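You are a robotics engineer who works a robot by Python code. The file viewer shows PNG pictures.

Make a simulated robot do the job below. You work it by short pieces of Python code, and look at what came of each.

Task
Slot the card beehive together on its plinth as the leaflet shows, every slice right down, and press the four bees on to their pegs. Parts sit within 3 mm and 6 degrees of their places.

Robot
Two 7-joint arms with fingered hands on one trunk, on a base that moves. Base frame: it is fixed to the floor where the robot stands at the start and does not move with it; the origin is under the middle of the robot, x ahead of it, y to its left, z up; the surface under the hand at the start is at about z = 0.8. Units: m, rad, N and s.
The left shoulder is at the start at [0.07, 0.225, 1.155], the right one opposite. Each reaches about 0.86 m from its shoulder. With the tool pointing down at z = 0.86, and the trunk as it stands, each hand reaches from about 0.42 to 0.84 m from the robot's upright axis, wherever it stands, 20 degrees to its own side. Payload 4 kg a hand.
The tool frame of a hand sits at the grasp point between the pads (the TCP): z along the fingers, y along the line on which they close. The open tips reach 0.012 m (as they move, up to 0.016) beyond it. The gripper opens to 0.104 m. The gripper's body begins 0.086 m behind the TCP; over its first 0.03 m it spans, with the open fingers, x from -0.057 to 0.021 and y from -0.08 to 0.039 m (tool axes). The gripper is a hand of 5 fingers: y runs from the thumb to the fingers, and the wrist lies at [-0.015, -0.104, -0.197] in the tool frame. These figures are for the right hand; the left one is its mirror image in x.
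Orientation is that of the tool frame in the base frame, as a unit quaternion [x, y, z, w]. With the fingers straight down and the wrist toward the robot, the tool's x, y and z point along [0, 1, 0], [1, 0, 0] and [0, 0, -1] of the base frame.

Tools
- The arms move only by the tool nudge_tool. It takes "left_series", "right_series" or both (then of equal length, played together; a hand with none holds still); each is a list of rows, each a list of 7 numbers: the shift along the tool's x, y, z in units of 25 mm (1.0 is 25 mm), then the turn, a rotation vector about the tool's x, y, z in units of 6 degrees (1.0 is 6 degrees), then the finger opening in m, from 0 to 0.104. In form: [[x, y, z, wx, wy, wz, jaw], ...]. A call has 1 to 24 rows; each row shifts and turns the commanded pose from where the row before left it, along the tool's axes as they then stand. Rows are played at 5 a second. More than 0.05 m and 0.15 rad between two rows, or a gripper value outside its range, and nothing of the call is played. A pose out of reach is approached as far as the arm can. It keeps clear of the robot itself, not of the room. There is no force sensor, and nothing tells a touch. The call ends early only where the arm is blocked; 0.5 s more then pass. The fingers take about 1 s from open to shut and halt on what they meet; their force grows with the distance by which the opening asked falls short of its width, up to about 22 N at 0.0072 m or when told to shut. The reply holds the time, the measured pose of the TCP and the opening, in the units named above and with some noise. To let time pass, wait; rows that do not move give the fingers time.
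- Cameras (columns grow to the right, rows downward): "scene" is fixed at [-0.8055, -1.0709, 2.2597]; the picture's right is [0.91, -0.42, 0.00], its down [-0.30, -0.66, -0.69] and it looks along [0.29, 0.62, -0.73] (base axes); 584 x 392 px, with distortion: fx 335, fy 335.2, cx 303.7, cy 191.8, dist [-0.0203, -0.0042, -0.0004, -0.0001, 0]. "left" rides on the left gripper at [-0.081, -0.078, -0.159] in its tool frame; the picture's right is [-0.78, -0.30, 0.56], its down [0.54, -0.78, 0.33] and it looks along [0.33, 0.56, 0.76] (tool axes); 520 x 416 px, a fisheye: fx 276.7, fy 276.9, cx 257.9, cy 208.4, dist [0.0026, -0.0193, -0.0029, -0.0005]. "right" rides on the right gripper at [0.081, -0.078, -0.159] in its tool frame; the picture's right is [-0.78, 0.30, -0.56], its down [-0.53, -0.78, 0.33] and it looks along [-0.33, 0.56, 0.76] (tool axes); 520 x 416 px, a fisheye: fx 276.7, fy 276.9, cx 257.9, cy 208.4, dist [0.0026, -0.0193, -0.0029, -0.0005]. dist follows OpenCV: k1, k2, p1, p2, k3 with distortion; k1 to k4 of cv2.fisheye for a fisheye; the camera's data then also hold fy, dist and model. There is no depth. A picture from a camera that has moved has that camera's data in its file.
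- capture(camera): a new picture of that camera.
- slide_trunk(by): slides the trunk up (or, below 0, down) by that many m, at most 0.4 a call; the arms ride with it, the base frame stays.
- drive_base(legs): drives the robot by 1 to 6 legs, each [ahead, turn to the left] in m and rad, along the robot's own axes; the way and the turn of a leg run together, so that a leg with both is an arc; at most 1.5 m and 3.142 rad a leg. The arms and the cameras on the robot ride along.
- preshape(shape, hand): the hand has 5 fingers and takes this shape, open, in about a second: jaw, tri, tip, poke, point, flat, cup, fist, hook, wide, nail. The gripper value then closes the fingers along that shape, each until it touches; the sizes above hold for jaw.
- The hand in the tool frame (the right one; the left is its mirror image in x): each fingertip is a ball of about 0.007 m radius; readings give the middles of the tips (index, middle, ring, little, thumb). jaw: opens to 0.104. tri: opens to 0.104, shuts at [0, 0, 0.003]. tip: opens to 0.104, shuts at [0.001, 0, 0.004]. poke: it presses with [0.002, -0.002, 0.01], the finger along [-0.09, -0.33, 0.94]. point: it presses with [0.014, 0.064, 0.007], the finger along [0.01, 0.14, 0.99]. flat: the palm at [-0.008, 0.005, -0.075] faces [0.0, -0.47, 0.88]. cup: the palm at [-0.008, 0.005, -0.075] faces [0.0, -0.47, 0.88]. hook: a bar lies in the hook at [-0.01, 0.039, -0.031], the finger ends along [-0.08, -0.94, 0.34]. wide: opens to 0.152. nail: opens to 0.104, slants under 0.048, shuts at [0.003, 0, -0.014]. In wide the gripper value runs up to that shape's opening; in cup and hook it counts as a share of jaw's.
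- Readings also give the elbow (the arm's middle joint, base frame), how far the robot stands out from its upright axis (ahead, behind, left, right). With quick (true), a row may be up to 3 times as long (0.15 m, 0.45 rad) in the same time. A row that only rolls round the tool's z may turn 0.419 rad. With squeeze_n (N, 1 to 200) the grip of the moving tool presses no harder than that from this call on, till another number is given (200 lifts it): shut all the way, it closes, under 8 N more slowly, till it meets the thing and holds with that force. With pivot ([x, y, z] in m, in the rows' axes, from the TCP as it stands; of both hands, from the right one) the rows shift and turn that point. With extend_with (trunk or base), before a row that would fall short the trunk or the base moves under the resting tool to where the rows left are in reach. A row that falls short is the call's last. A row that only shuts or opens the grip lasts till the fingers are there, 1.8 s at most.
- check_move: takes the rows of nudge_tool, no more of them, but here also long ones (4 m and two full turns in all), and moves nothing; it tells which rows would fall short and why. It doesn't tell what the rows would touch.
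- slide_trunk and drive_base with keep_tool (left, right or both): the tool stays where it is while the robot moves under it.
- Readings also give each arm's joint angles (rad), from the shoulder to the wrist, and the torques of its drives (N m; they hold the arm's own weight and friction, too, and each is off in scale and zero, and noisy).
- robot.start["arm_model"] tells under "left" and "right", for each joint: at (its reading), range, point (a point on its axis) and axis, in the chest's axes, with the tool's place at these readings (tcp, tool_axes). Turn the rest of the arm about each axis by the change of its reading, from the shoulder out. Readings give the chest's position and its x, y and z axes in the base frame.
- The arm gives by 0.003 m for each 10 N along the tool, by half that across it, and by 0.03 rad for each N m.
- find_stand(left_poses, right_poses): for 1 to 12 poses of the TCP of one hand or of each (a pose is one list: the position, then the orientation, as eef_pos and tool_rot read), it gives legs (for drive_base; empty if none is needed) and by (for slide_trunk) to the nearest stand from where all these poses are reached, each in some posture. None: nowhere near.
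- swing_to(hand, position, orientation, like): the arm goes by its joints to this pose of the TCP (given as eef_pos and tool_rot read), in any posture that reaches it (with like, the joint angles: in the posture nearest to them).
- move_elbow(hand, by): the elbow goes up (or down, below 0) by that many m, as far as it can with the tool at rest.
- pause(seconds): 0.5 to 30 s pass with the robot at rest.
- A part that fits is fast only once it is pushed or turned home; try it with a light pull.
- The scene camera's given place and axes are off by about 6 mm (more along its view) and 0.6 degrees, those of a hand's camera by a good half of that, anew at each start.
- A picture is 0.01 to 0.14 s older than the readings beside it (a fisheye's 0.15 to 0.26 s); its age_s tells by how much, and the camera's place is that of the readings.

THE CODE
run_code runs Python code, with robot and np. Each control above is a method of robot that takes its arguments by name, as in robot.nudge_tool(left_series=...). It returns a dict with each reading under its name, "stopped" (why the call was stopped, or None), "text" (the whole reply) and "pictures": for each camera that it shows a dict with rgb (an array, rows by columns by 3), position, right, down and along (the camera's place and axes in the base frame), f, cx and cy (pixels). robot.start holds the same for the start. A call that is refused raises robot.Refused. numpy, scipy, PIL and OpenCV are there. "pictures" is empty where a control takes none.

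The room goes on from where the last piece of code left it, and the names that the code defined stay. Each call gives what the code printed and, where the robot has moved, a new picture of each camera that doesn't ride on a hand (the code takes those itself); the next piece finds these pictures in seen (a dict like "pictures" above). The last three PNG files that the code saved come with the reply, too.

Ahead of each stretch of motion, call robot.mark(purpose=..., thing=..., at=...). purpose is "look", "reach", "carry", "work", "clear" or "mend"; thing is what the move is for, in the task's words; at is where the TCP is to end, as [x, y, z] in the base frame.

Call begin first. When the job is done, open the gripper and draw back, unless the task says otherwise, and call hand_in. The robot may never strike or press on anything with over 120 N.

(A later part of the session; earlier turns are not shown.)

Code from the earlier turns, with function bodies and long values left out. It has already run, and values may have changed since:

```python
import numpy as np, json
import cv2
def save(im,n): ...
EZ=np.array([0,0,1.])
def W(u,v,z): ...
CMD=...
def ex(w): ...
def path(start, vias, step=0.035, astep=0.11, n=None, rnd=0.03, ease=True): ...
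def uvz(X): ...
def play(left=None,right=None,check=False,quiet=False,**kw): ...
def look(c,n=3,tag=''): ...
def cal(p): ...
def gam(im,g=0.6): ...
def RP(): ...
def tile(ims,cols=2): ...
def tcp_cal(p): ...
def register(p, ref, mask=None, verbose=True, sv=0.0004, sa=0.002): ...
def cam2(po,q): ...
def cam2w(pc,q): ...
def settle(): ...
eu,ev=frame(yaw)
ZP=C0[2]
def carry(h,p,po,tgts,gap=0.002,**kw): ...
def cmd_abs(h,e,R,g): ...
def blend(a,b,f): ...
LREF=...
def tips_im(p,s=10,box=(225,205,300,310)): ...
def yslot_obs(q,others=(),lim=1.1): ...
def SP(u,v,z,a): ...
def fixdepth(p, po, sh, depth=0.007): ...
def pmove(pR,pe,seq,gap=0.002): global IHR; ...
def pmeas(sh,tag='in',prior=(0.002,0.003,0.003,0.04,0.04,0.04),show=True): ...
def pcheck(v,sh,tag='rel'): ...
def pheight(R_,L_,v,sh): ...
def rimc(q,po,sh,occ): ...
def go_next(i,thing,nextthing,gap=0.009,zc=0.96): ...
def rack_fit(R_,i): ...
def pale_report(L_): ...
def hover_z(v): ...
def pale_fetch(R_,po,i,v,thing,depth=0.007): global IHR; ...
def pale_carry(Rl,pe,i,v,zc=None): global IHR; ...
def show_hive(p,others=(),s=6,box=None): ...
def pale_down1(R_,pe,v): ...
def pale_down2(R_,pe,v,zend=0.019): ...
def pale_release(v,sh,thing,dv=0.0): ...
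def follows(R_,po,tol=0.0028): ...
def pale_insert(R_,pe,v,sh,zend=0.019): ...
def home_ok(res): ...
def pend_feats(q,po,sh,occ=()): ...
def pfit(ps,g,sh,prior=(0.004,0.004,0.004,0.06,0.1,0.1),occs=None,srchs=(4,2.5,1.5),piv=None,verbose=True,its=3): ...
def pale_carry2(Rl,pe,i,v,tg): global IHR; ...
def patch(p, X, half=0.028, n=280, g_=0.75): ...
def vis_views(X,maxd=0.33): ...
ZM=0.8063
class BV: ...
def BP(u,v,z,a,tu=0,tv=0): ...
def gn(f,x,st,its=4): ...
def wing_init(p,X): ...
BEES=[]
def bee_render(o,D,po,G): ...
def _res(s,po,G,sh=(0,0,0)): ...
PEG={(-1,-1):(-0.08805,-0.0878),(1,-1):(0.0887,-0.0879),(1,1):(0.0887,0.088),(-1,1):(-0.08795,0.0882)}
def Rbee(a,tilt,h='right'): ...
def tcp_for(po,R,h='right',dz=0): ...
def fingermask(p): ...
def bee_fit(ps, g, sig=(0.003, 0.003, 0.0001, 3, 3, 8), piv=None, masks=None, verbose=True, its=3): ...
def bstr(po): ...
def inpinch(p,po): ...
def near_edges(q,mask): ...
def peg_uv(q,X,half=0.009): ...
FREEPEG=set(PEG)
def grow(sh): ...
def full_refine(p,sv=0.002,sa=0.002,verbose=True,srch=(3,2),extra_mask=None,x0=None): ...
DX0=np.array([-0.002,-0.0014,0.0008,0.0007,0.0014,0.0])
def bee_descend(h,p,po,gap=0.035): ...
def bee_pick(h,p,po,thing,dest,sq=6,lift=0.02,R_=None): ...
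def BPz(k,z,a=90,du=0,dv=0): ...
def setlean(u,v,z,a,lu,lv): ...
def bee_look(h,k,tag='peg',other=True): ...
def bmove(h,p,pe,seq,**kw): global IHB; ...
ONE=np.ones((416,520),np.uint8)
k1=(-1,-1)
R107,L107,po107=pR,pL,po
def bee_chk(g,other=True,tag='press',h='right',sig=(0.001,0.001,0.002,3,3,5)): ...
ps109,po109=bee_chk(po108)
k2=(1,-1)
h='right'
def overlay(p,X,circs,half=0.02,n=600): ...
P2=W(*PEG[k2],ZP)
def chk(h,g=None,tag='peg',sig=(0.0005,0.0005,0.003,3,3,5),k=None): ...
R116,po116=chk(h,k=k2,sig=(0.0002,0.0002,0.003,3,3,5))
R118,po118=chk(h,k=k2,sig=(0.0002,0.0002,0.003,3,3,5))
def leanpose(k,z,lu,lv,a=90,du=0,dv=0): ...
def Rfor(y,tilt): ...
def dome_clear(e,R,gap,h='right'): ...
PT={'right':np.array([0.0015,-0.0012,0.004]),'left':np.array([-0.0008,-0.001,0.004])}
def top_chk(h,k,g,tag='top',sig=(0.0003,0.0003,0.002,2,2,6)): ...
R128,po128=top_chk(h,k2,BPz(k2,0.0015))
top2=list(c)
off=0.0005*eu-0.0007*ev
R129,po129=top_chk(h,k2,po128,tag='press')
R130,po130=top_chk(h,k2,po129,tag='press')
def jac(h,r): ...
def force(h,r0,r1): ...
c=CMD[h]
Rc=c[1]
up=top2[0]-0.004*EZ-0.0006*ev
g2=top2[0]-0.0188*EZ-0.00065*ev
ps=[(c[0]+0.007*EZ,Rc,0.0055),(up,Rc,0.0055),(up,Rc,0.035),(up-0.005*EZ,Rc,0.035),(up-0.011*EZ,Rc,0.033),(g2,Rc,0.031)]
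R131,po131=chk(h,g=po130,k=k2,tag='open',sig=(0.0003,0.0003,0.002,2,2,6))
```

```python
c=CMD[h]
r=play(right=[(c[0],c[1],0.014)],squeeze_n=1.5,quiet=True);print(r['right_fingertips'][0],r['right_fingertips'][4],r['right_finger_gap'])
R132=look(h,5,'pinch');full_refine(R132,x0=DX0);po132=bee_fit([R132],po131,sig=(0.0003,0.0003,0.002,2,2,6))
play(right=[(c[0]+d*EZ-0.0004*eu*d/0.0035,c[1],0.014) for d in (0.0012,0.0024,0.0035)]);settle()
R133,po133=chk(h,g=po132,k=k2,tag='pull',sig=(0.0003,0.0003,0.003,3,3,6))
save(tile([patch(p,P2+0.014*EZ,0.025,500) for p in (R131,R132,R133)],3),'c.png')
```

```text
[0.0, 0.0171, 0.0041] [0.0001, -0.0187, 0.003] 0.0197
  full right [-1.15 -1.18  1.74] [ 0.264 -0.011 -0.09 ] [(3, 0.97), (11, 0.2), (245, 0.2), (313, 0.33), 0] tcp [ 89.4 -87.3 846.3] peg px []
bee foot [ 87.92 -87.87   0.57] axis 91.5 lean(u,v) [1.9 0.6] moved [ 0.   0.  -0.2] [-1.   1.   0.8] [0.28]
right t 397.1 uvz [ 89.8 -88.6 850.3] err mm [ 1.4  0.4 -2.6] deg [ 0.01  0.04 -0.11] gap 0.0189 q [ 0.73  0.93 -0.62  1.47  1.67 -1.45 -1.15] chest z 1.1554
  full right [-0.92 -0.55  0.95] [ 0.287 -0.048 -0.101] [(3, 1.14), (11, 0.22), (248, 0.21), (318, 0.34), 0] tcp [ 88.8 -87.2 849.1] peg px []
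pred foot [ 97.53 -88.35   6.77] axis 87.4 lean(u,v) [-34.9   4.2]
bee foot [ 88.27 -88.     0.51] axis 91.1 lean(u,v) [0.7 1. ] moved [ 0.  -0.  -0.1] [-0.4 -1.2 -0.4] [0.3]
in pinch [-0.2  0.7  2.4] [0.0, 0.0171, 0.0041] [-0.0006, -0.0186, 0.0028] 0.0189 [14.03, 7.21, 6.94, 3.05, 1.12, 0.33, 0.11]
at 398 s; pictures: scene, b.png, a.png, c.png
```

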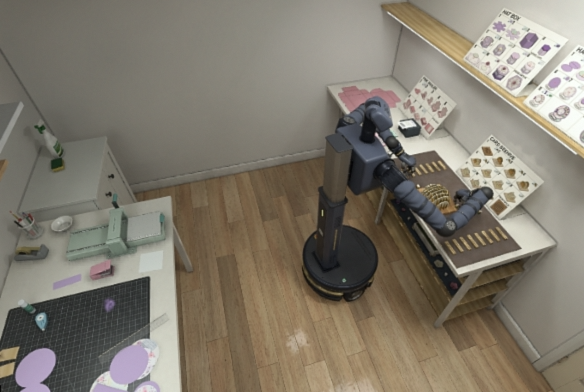

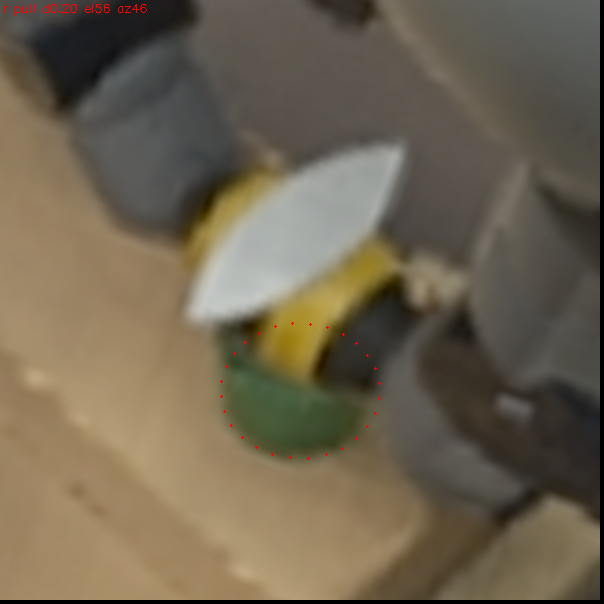

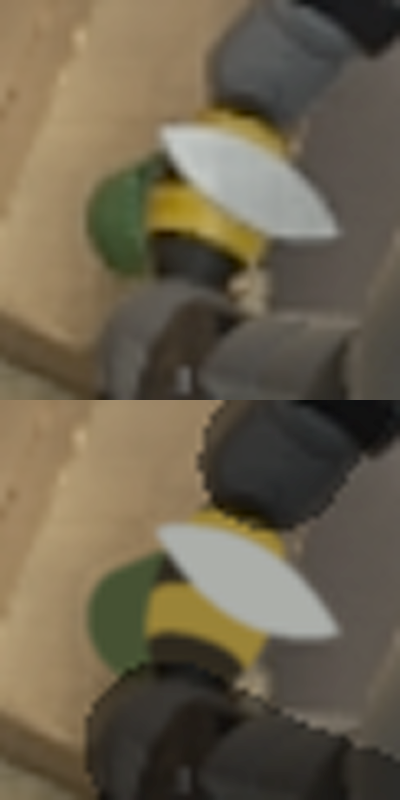

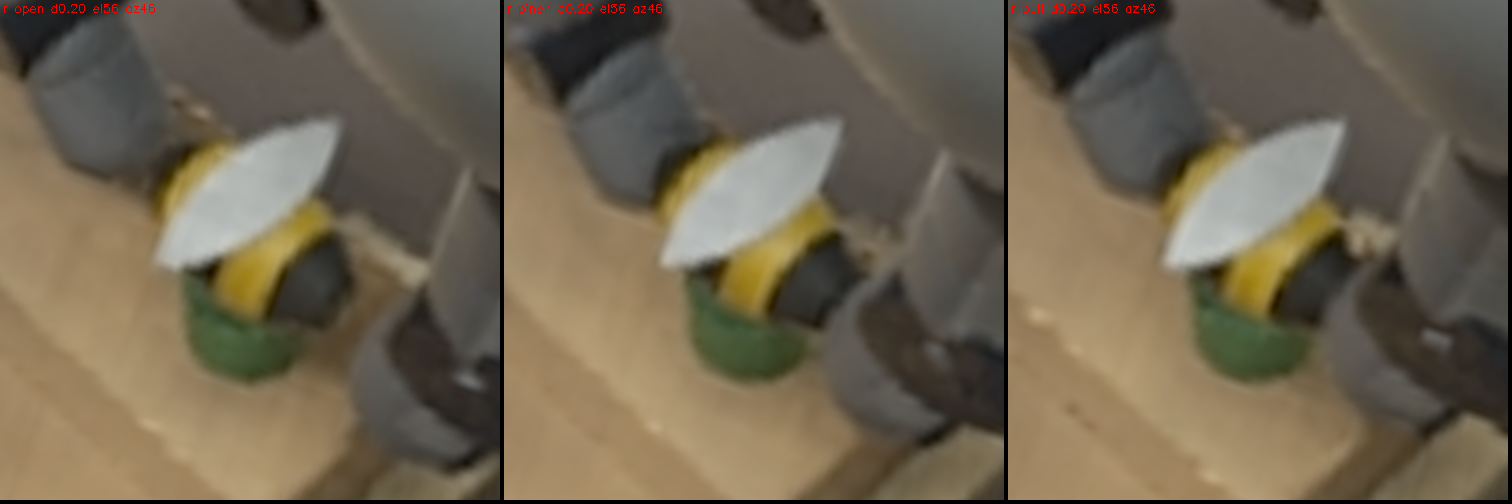

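```python
c=CMD[h]
b=BEES[1];pb=BP(b[0],b[1],ZM,b[2]);Rg=Rbee(b[2],0);eg=tcp_for(pb,Rg,h,dz=0.024)
tg=cmd_abs(h,eg,Rg,0.04)
v1=(c[0]+0.024*EZ+0.002*eu,c[1],0.037)
v2=(W(0.15,-0.122,0.878),blend((c[0],c[1]),(tg[0],tg[1]),0.55)[1],0.04)
ps=[(c[0],c[1],0.035)]+path((c[0],c[1],0.035),[v1,v2,tg],rnd=0.012,step=0.028)
for p in ps: print((uvz(p[0])*1e3).round(1),p[2])
r=play(right=ps,check=True)
if 'every row is in reach' in r['text']:
    robot.mark(purpose='clear',thing='second bee',at=v1[0].tolist())
    play(right=ps[:1],squeeze_n=6,quiet=True)
    robot.mark(purpose='reach',thing='third bee',at=tcp_for(pb,Rg,h).tolist())
    play(right=ps[1:]);settle()
    p=look('right',5,'bee');full_refine(p,x0=DX0)
    po=bee_fit([p],pb,sig=(0.004,0.004,0.0001,0.3,0.3,5))
    print('in pinch',(inpinch(p,po)[0]*1e3).round(1))
    save(bee_fit.im,'a.png');save(gam(p['rgb'].astype(np.uint8),0.8),'b.png')
    R134,po134=p,po
    print('second bee, two sides');po2=bee_fit([R134,R131],po131,sig=(0.002,0.002,0.003,3,3,6),masks=[ONE,fingermask(R131)]);save(bee_fit.im,'c.png')
```

```text
[ 88.4 -89.2 852.9] 0.035
[ 89.2 -89.2 861.7] 0.03573257091217904
[ 93.6 -91.  875.2] 0.03711185662769666
[108.  -98.9 877.2] 0.03788615935622547
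[ 123.4 -107.4  877.5] 0.03866046208475428
[ 138.8 -115.8  877.8] 0.039434764813283084
[ 154.9 -124.7  875.4] 0.04
[ 172.7 -134.4  866.8] 0.04
[ 190.6 -144.2  858.1] 0.04
[ 202.2 -150.5  852.3] 0.04
[ 206.7 -152.9  850.2] 0.04
every row is in reach
right fingertips at the last pose, as now bent (base frame): [[0.643, -0.379, 0.844], [0.632, -0.399, 0.898], [0.641, -0.414, 0.906], [0.648, -0.423, 0.912], [0.616, -0.404, 0.845]]
right t 401.0 uvz [ 207.5 -154.6  847.7] err mm [ 0.6 -1.8 -2.5] deg [ 0.12  0.4  -0.04] gap 0.0362 q [ 0.86  0.84 -0.62  1.13  1.44 -1.2  -0.76] chest z 1.1541
  full right [-1.88 -1.48  0.46] [ 0.129  0.063 -0.17 ] [(9, 0.49), (2, 0.56), (33, 0.17), (55, 0.29), (2, 1.14)] tcp [ 207.1 -150.2  847.3] peg px [[-0.15, 0.62]]
bee foot [ 205.32 -151.08  -20.05] axis 49.8 lean(u,v) [0. 0.] moved [ 0.   1.5 -0. ] [-0.   0.  -0.2] [0.29]
in pinch [ 0.4 -1.6 21.3]
second bee, two sides
bee foot [ 87.48 -88.27   1.92] axis 91.6 lean(u,v) [0.9 0.7] moved [-0.7 -0.3  1.2] [-1.1  0.   0.9] [0.42, 0.38]
at 402 s; pictures: scene, a.png, b.png, c.png
```

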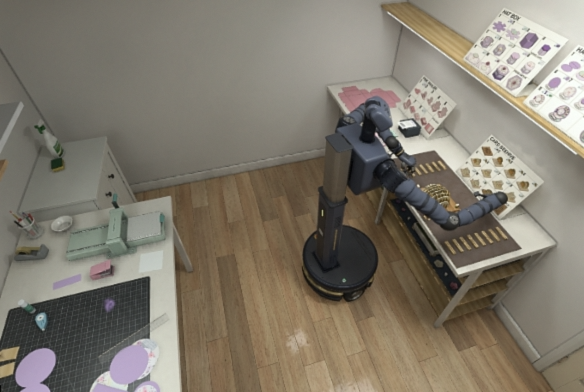

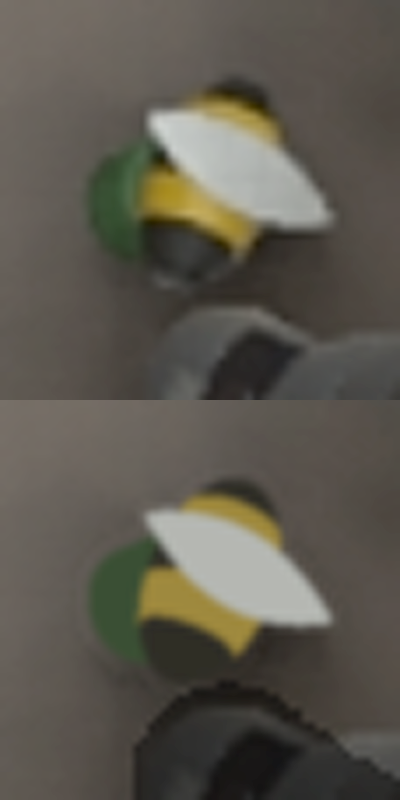

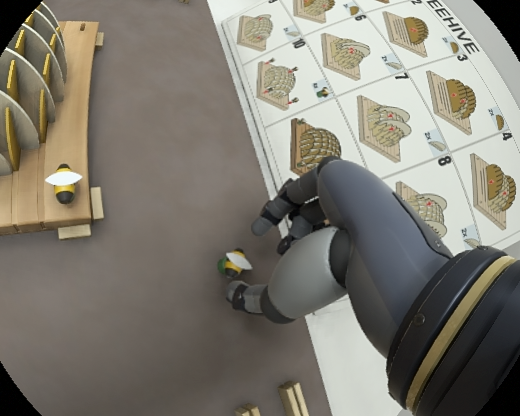

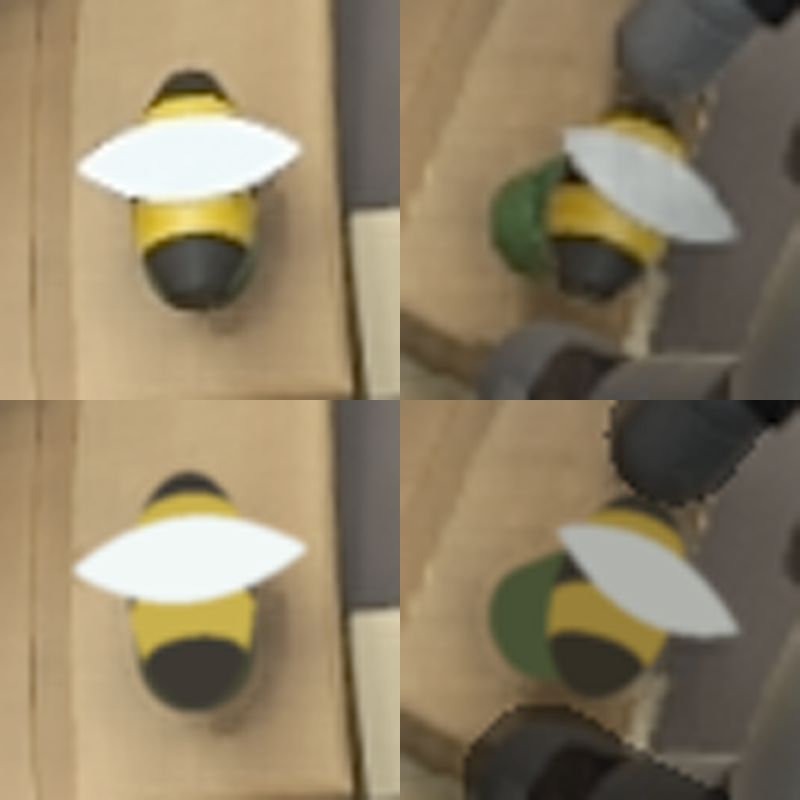

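```python
R135,po135=bee_descend('right',R134,po134)
im=gam(np.clip(R134['rgb'],0,255).astype(np.uint8),0.8)
im2=gam(np.clip(R135['rgb'],0,255).astype(np.uint8),0.8)
save(np.hstack([np.rot90(cv2.resize(im[105:185,280:350],None,fx=9,fy=9,interpolation=cv2.INTER_LANCZOS4)),np.rot90(cv2.resize(im[45:125,250:320],None,fx=9,fy=9,interpolation=cv2.INTER_LANCZOS4))]).copy(),'c.png')
```

```text
right t 402.6 uvz [ 207.2 -154.   827.1] err mm [ 1.8 -0.3 -1.7] deg [ 0.12  0.4  -0.  ] gap 0.0331 q [ 0.83  0.83 -0.62  1.11  1.43 -1.16 -0.78] chest z 1.1541
  full right [-1.47 -1.46  1.65] [ 0.086  0.098 -0.08 ] [(8, 0.35), (3, 0.07), (11, 0.15), (24, 0.34), 0] tcp [ 206.6 -151.   826.1] peg px []
bee foot [ 205.59 -151.26  -20.03] axis 50.2 lean(u,v) [0. 0.] moved [ 0.3 -0.2  0. ] [0.  0.  0.4] [0.27]
in pinch [-0.3 -0.4 -0.8] [-0.  -0.5  0.8] turn -0.4 [-0.0003, 0.025, 0.0049] [0.0005, -0.0249, 0.0035]
at 403 s; pictures: scene, a.png, b.png, c.png
```

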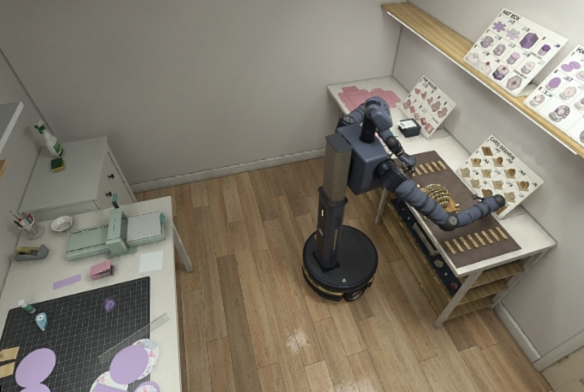

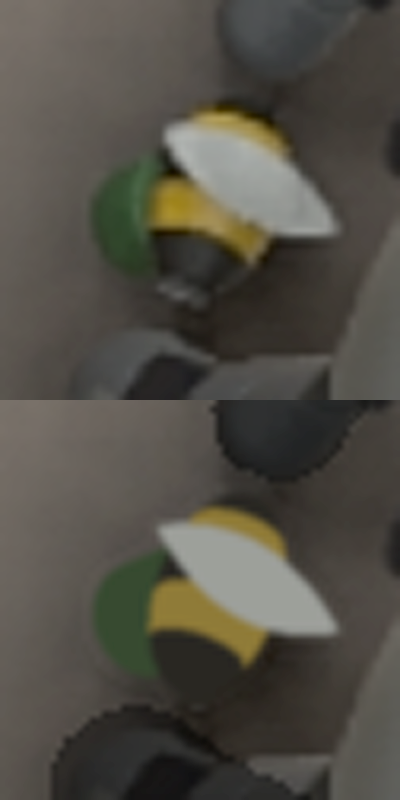

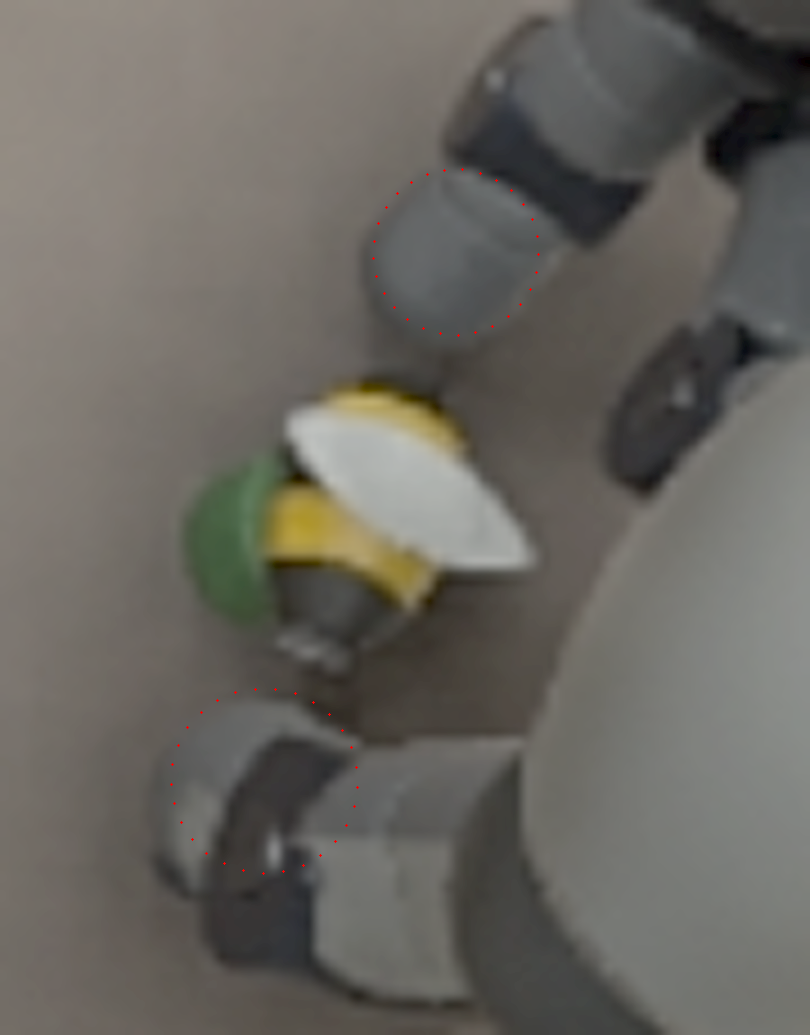

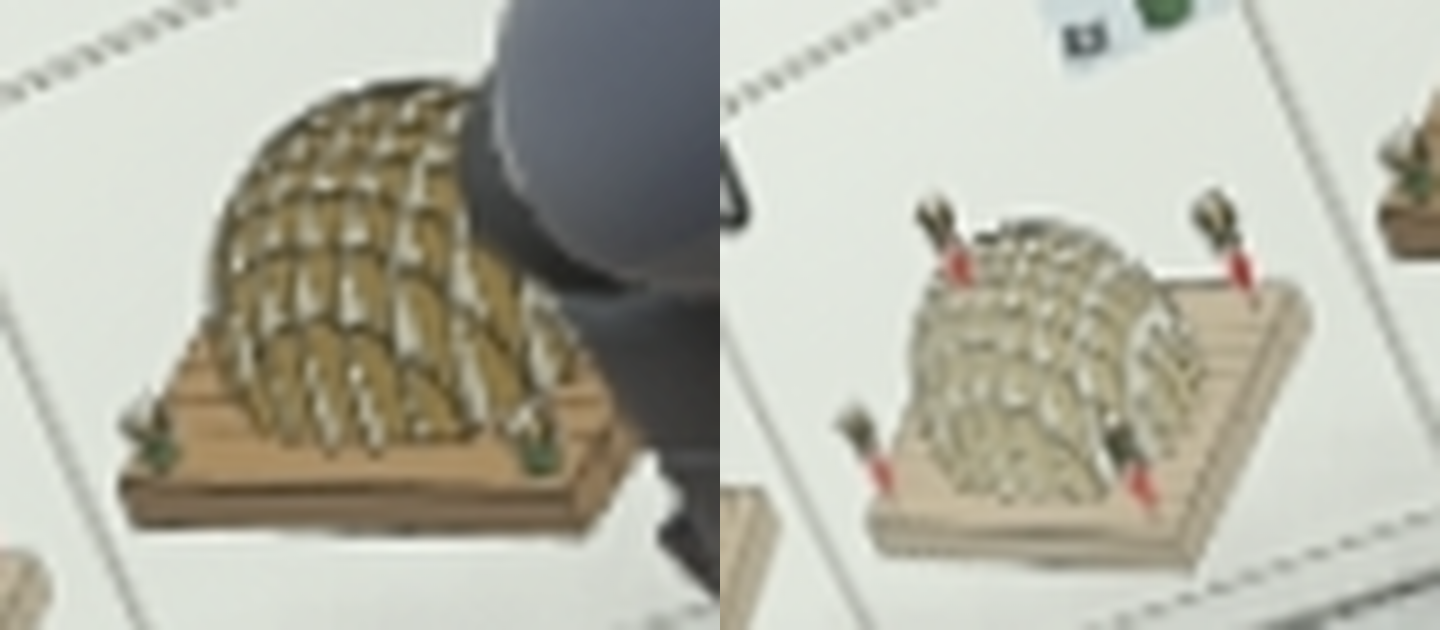

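```python
k3=(1,1);c=CMD[h]
r=play(right=[(c[0],c[1],0.0)],squeeze_n=1.5,quiet=True);print(r['right_fingertips'][0],r['right_fingertips'][4],r['right_finger_gap'])
robot.mark(purpose='carry',thing='third bee',at=tcp_for(BPz(k3,0.0015),Rbee(90,0)).tolist())
play(right=[(c[0]+d*EZ,c[1],0.0) for d in (0.003,0.007)],quiet=True)
p=look(h,3,'beelift');full_refine(p,x0=DX0);g=cam2w(cam2(po135,cal(R135)),cal(p));print('pred',bstr(g))
po=bee_fit([p],g,sig=(0.0015,0.0015,0.003,5,5,5));print('in pinch',(inpinch(p,po)[0]*1e3).round(1))
save(tile([tips_im(R135,6,(210,200,300,315)),tips_im(p,6,(210,200,300,315))]),'b.png')
```

```text
[0.0005, 0.0174, 0.0037] [0.0008, -0.0193, 0.0024] 0.0196
  full right [-2.8  -2.26  1.73] [ 0.03   0.053 -0.145] [(7, 0.39), (3, 0.21), (12, 0.28), (29, 0.31), (2, 0.74)] tcp [ 206.2 -151.   832.2] peg px [[-0.19, 0.21]]
pred foot [ 205.22 -151.25  -13.9 ] axis 50.2 lean(u,v) [0.  0.1]
bee foot [ 205.28 -151.38  -13.87] axis 50.9 lean(u,v) [ 0.5 -0.5] moved [ 0.2 -0.3  0. ] [0.6 0.5 0.8] [0.27]
in pinch [-1.2  0.5  0.3]
at 405 s; pictures: scene, b.png
```

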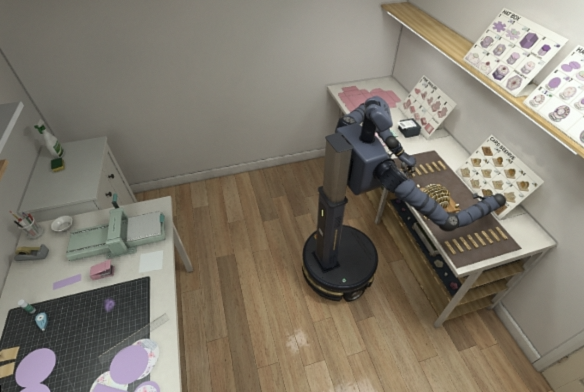

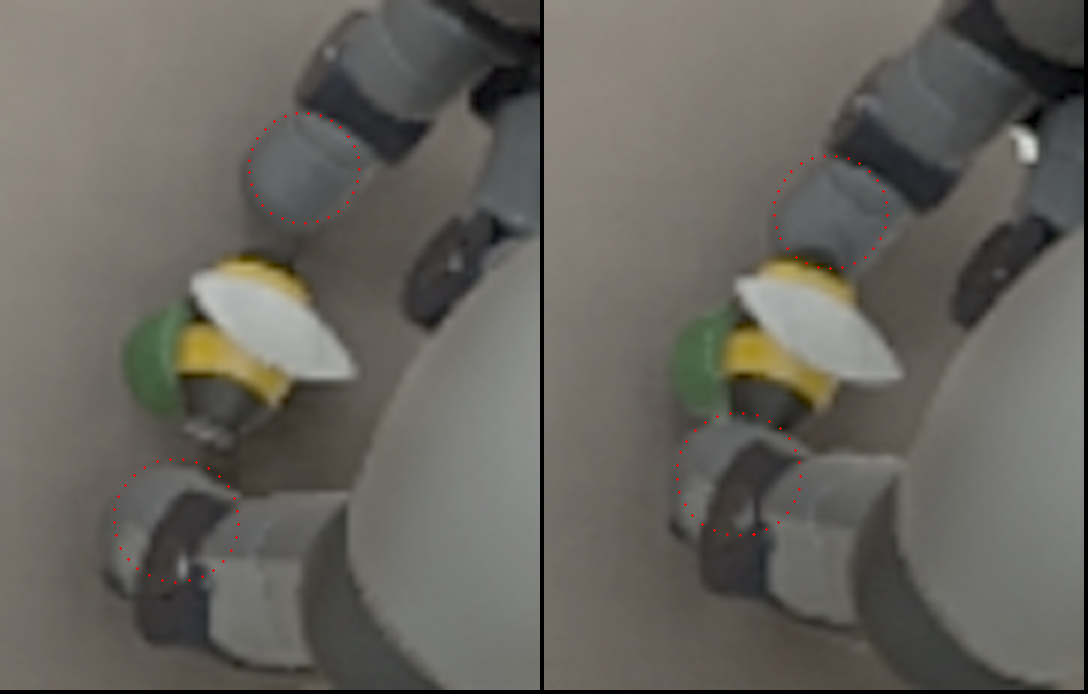

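```python
R136,po136=p,po
pe=blend(g,po,0.5);IHB=cam2(pe,cal(p))
ps=carry(h,p,pe,[BP(0.198,-0.14,ZP+0.012,52),BP(0.15,-0.04,ZP+0.03,70),BP(0.125,0.05,ZP+0.028,85),BP(0.096,0.083,ZP+0.021,90),BPz(k3,0.0135)],gap=0.0,step=0.032,rnd=0.02)
print([(uvz(x[0])*1e3).round(0).tolist() for x in ps]);print([dome_clear(x[0],x[1],0.021).min() for x in ps])
r=play(right=ps,check=True)
if 'every row is in reach' in r['text']:
    play(right=ps,squeeze_n=4);settle()
    R137,L137,g137=bee_look(h,k3,other=True);FREEPEG.discard(k3)
    po137=bee_fit([R137],g137,sig=(0.0015,0.0015,0.0007,5,5,5))
    po137s=bee_fit([R137,L137],po137,sig=(0.0015,0.0015,0.0015,5,5,5),masks=[fingermask(R137),ONE])
    P3=W(*PEG[k3],ZP)
    save(bee_fit.im,'a.png');save(tile([overlay(q,P3+0.014*EZ,[(P3,0.0025,(255,0,0)),(P3+0.008*EZ,0.0025,(0,0,255))],half=0.025) for q in (R137,L137)]),'b.png');save(gam(np.hstack([R137['rgb'],L137['rgb']]).astype(np.uint8),0.8),'c.png')
```

```text
[[203.0, -150.0, 845.0], [196.0, -138.0, 859.0], [184.0, -114.0, 867.0], [172.0, -88.0, 871.0], [159.0, -62.0, 876.0], [148.0, -35.0, 879.0], [140.0, -8.0, 879.0], [132.0, 21.0, 878.0], [122.0, 47.0, 877.0], [105.0, 70.0, 873.0], [93.0, 83.0, 868.0], [88.0, 86.0, 863.0]]
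[np.float64(160.0), np.float64(150.0), np.float64(129.0), np.float64(107.0), np.float64(86.0), np.float64(68.0), np.float64(55.0), np.float64(46.0), np.float64(41.0), np.float64(33.0), np.float64(28.0), np.float64(25.0)]
every row is in reach
right fingertips at the last pose, as now bent (base frame): [[0.549, -0.121, 0.858], [0.553, -0.143, 0.911], [0.569, -0.148, 0.92], [0.58, -0.151, 0.926], [0.543, -0.156, 0.859]]
right t 408.0 uvz [ 91.   86.9 861.9] err mm [ 2.8  0.5 -1.3] deg [ 0.   -0.14 -0.26] gap 0.019 q [ 0.87  0.63 -0.79  1.56  1.44 -1.36 -0.77] chest z 1.1537
  full right [-2.64 -1.35  2.03] [ 0.066  0.101 -0.317] [(8, 1.04), 0, (136, 0.31), (84, 0.73), (2, 1.22)] tcp [ 88.4  89.2 859.9] peg px [[-0.56, 0.22]]
pred foot [88.07 88.37 13.8 ] axis 90.0 lean(u,v) [-0.3 -0.2]
bee foot [88.2  87.83 13.91] axis 90.4 lean(u,v) [-0.2  3.3] moved [0.1 0.5 0.1] [-3.5  0.   0.4] [0.28]
bee foot [86.9  86.66 16.04] axis 90.8 lean(u,v) [0.4 3.4] moved [-1.1 -1.1  2.1] [-0.2  0.6  0.3] [0.29, 0.23]
at 409 s; pictures: scene, a.png, b.png, c.png
```

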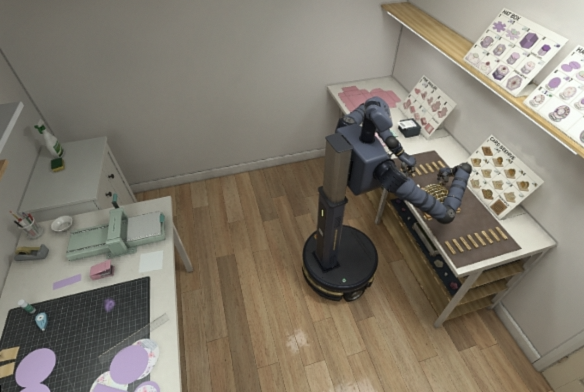

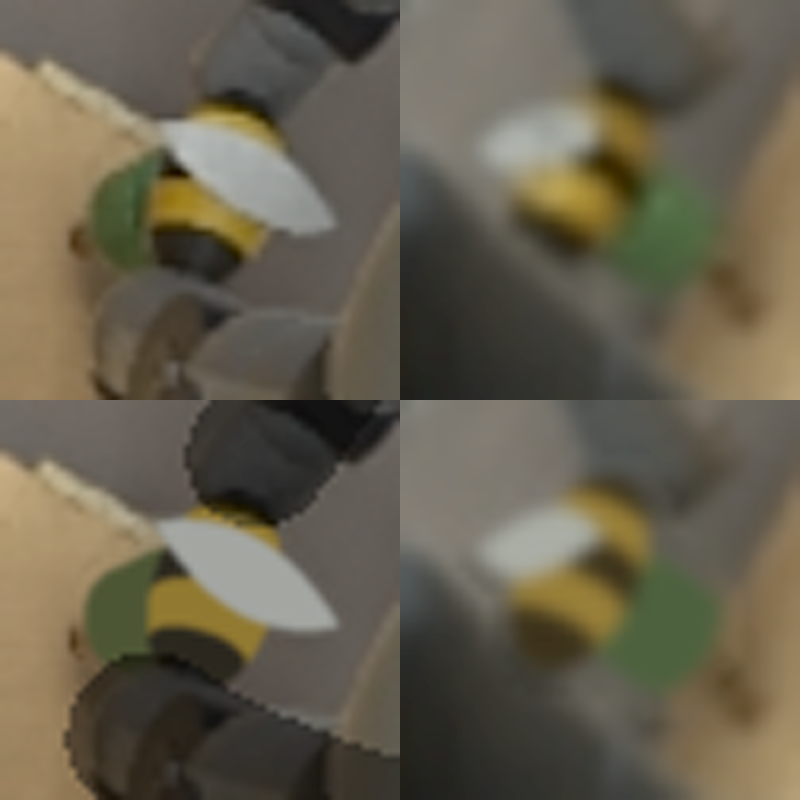

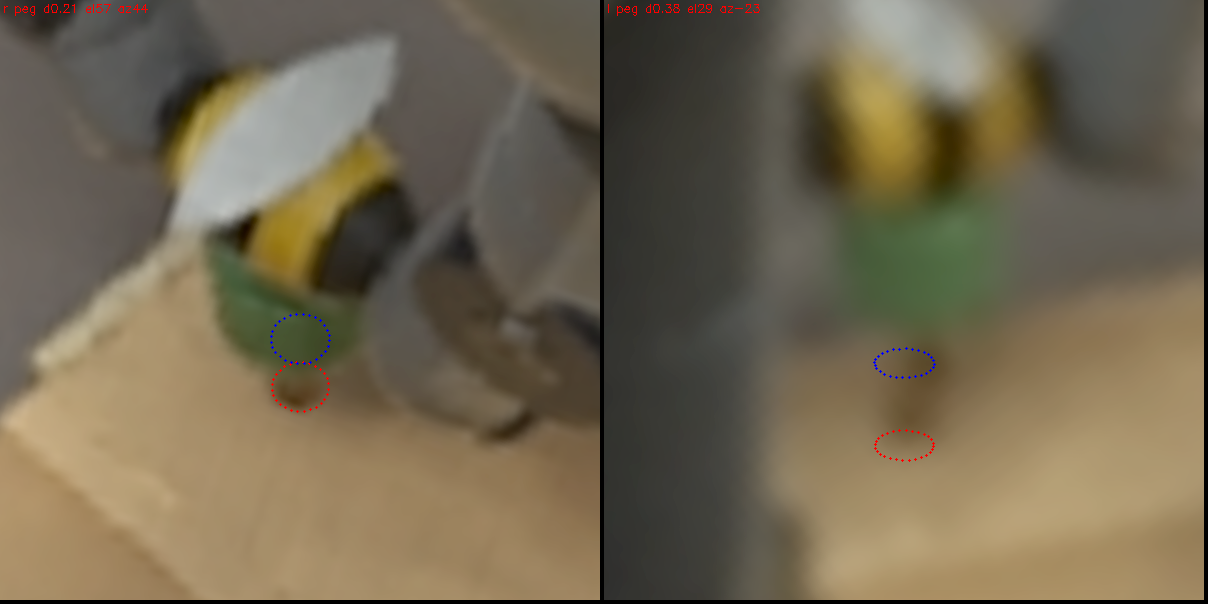

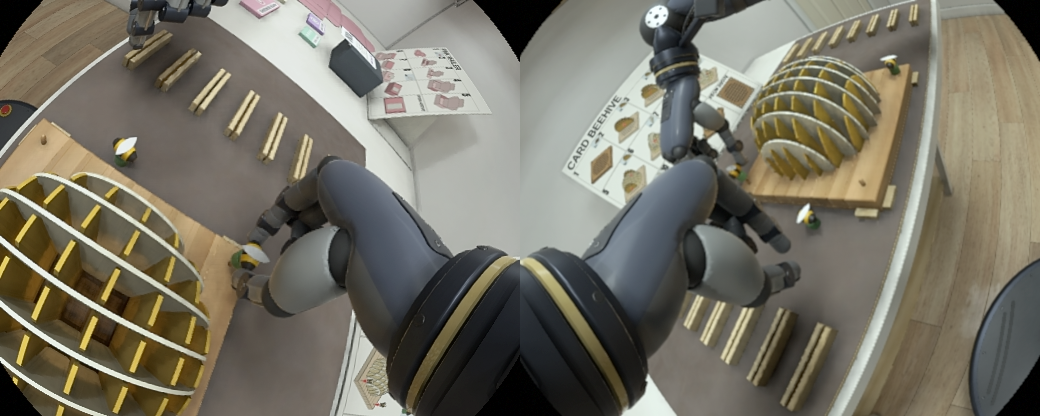

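```python
pe=leanpose(k3,0.0139,-0.2,1.8,90.3,du=-0.0007,dv=-0.0002)
bmove(h,R137,pe,[blend(pe,BPz(k3,0.011),0.7),BPz(k3,0.0102),BPz(k3,0.0088),BPz(k3,0.0072),BPz(k3,0.0055),BPz(k3,0.004)])
R138,po138=chk(h,k=k3,sig=(0.0005,0.0005,0.002,3,3,5))
L138=look('left',6,'peg');register(L138,LREF,verbose=False)
save(tile([overlay(q,P3+0.014*EZ,[(P3,0.007,(255,0,0))],half=0.025) for q in (R138,L138)]),'b.png')
```

```text
right t 410.1 uvz [ 91.8  85.7 851.6] err mm [ 2.7 -0.2 -1.7] deg [ 0.15 -0.   -0.18] gap 0.019 q [ 0.84  0.63 -0.78  1.55  1.46 -1.33 -0.81] chest z 1.1537
[-0.0001, 0.0158, 0.0037] [0.0015, -0.0182, 0.003] [15.16, 3.19, 5.97, 2.95, 0.46, 0.65, 0.0]
  full right [-0.62 -1.5   1.88] [ 0.072  0.063 -0.189] [(4, 1.28), 0, (83, 0.43), (48, 0.72), (2, 0.98)] tcp [ 89.3  88.  850.6] peg px [[-0.33, 0.22]]
pred foot [88.82 87.3   4.56] axis 89.9 lean(u,v) [ 0.1 -0.1]
bee foot [88.68 87.48  4.34] axis 89.6 lean(u,v) [1.2 0. ] moved [ 0.3 -0.5 -0.2] [-0.   1.2 -0.4] [0.27]
in pinch [-1.2  1.   0.2] [-0.0001, 0.0158, 0.0037] [0.0015, -0.0182, 0.003] 0.0197 [15.16, 3.19, 5.97, 2.95, 0.46, 0.65, 0.0]
at 411 s; pictures: scene, a.png, b.png
```

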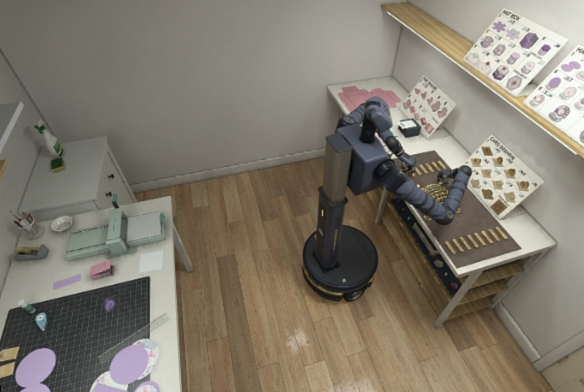

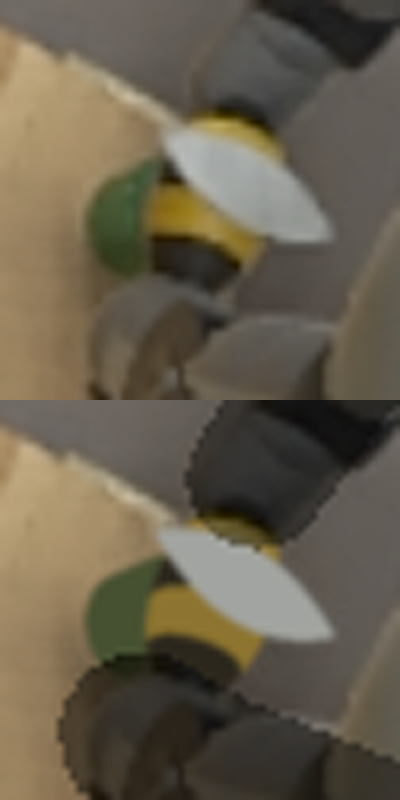

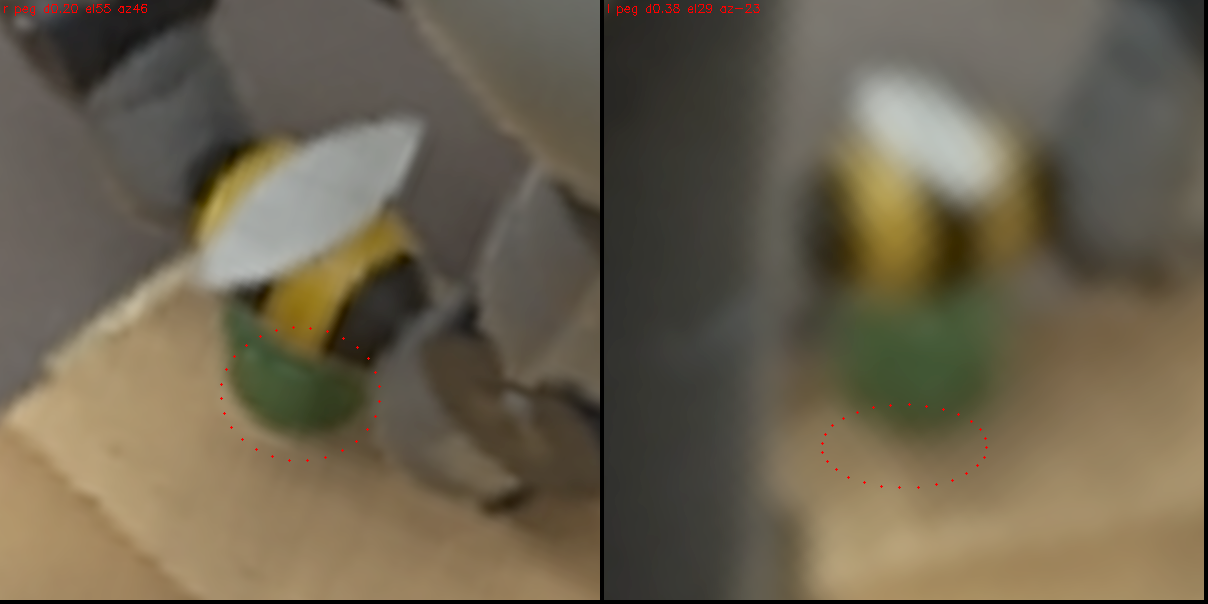

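```python
def seat_over(h,k,p,zfoot,Rq=None):
    c=CMD[h];e,R=tcp_cal(p);over=W(*PEG[k],ZP+0.0345)-R@PT[h];t=c[0]+(over-e)
    dn=c[0]-(zfoot+0.0005)*EZ
    robot.mark(purpose='work',thing=NAME[k],at=(over-0.006*EZ).tolist())
    play(**{h:[(c[0]+(dn-c[0])*f,c[1],0.0) for f in(0.35,0.7,1,1)]+[(dn+0.001*EZ,c[1],0.0),(dn+0.001*EZ,c[1],0.033)]},quiet=True)
    c=CMD[h]
    play(**{h:[(c[0]+(t-c[0])*f,c[1],g_) for f,g_ in((0.3,0.033),(0.7,0.033),(1,0.028),(1,0.0055))]},squeeze_n=200);settle()
    return top_chk(h,k,BPz(k,0.0012))
NAME={k1:'first bee',k2:'second bee',k3:'third bee',(-1,1):'fourth bee'}
R139,po139=seat_over(h,k3,R138,0.0044)
```

```text
right t 415.2 uvz [ 91.5  87.3 865.4] err mm [ 1.6  0.5 -2.2] deg [ 0.03 -0.11 -0.18] gap 0.0052 q [ 0.86  0.63 -0.77  1.56  1.46 -1.35 -0.78] chest z 1.1537
  full right [-1.65 -1.37  0.91] [ 0.08   0.047 -0.304] [(9, 0.72), 0, (140, 0.26), (95, 0.73), (2, 1.31)] tcp [ 90.2  90.2 864.6] peg px [[-0.63, 0.24]]
bee foot [88.37 88.34  1.18] axis 88.1 lean(u,v) [0.5 0.3] moved [-0.2  0.4 -0. ] [-0.3  0.5 -1.9] [0.3]
tips-peg [array([ 0.1, 11.4, 34.8]), array([ 0.7, -7.9, 34.7])] PT [-0.   1.2 34.2] [0.0016 0.009  0.0037] [ 0.0006 -0.0102  0.0032] [14.93, 3.11, 6.11, 3.25, 0.52, 0.62, 0.01]
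at 416 s; pictures: scene, b.png, a.png
```

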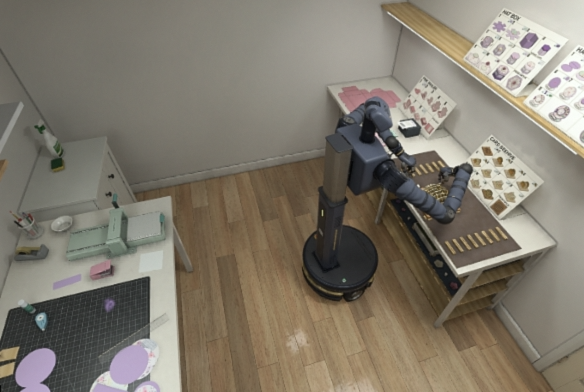

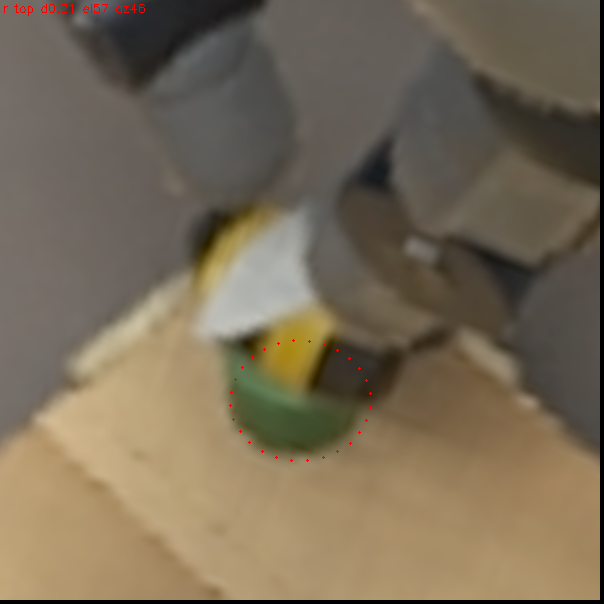

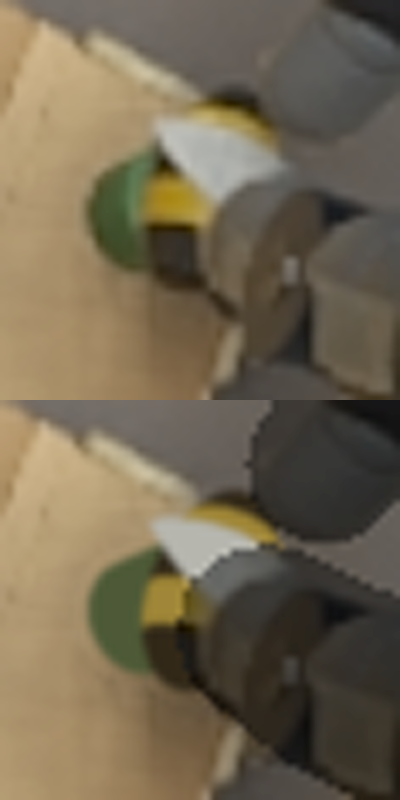

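```python
c=CMD[h];top3=list(c)
ps=[(c[0]-0.0009*ev*min(1,d/0.003)-eu*(0.0003+0.0012*max(0,d-0.005)/0.013)-d*EZ,c[1],0.0055) for d in (0.002,0.005,0.008,0.011,0.014,0.0165,0.018)]
play(right=ps);settle()
R140,po140=top_chk(h,k3,po139,tag='press');print('force',force(h,R139['read'],R140['read']))
```

```text
right t 417.6 uvz [ 92.2  86.7 860.2] err mm [ 3.8  0.6 10.6] deg [ 0.44 -0.83 -0.31] gap 0.0064 q [ 0.85  0.64 -0.77  1.55  1.46 -1.33 -0.8 ] chest z 1.1541
  full right [-2.32 -2.33  2.13] [-0.012 -0.006 -0.231] [(5, 0.65), 0, (106, 0.32), (77, 0.82), (2, 1.26)] tcp [ 90.2  89.4 858.2] peg px [[-0.93, 0.1]]
bee foot [88.53 88.62  1.32] axis 88.6 lean(u,v) [-0.1 -0.8] moved [ 0.  -0.   0.1] [ 1.1 -0.5  0.5] [0.29]
tips-peg [array([ 0.1, 11.3, 28.2]), array([ 2.2, -9. , 28.2])] PT [ 0.1  0.4 27.8] [0.0017 0.0097 0.004 ] [-0.0008 -0.0105  0.0032] [5.64, 3.14, -0.54, 0.47, -0.72, -0.91, -0.04]
force [ -1.9   1.2 -18.3]
at 418 s; pictures: scene, b.png, a.png
```

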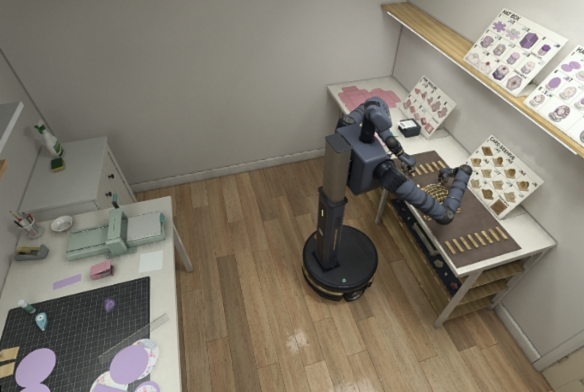

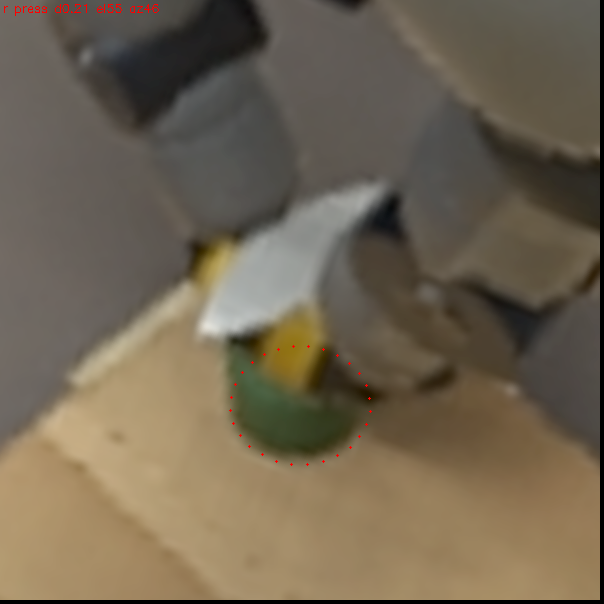

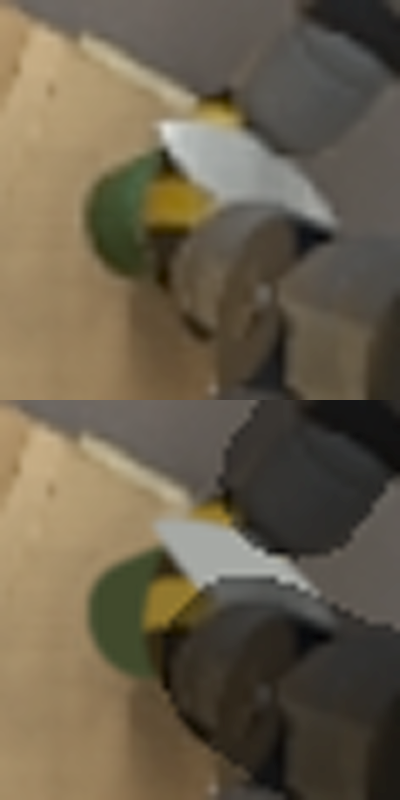

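```python
def round_ends(h,k,top,off,dz,g):
    c=CMD[h];Rc=c[1];up=top[0]-0.003*EZ+off;g2=top[0]-dz*EZ+off
    play(**{h:[(c[0]+(up-c[0])*0.45,Rc,0.0055),(up,Rc,0.0055),(up,Rc,0.035),(up-0.005*EZ,Rc,0.035),(up-0.011*EZ,Rc,0.033),(g2,Rc,0.031)]});settle()
    return chk(h,g=g,k=k,tag='open',sig=(0.0003,0.0003,0.002,2,2,6))
R141,po141=round_ends(h,k3,top3,-0.0009*ev-0.0006*eu,0.0176,po140)
```

```text
right t 420.2 uvz [ 91.9  86.8 848.3] err mm [ 2.6  0.8 -1.7] deg [ 0.15 -0.   -0.18] gap 0.0319 q [ 0.83  0.63 -0.78  1.54  1.45 -1.33 -0.81] chest z 1.1544
  full right [-0.41  0.02  2.01] [ 0.058  0.059 -0.09 ] [(4, 1.2), 0, (72, 0.43), (48, 0.82), (2, 0.69)] tcp [ 89.4  87.6 847.2] peg px [[-0.35, 0.05]]
pred foot [88.89 86.9   1.19] axis 89.8 lean(u,v) [ 0.  -0.1]
bee foot [88.57 88.07  0.91] axis 88.9 lean(u,v) [0.6 0.5] moved [ 0.2 -0.2 -0.4] [-1.3  0.6  0.2] [0.29]
in pinch [-0.9  1.1 -0.7] [0.0009, 0.0226, 0.0046] [0.0006, -0.0229, 0.004] 0.0308 [15.04, 3.85, 6.14, 3.22, 0.57, 0.63, 0.09]
at 421 s; pictures: scene, b.png, a.png
```

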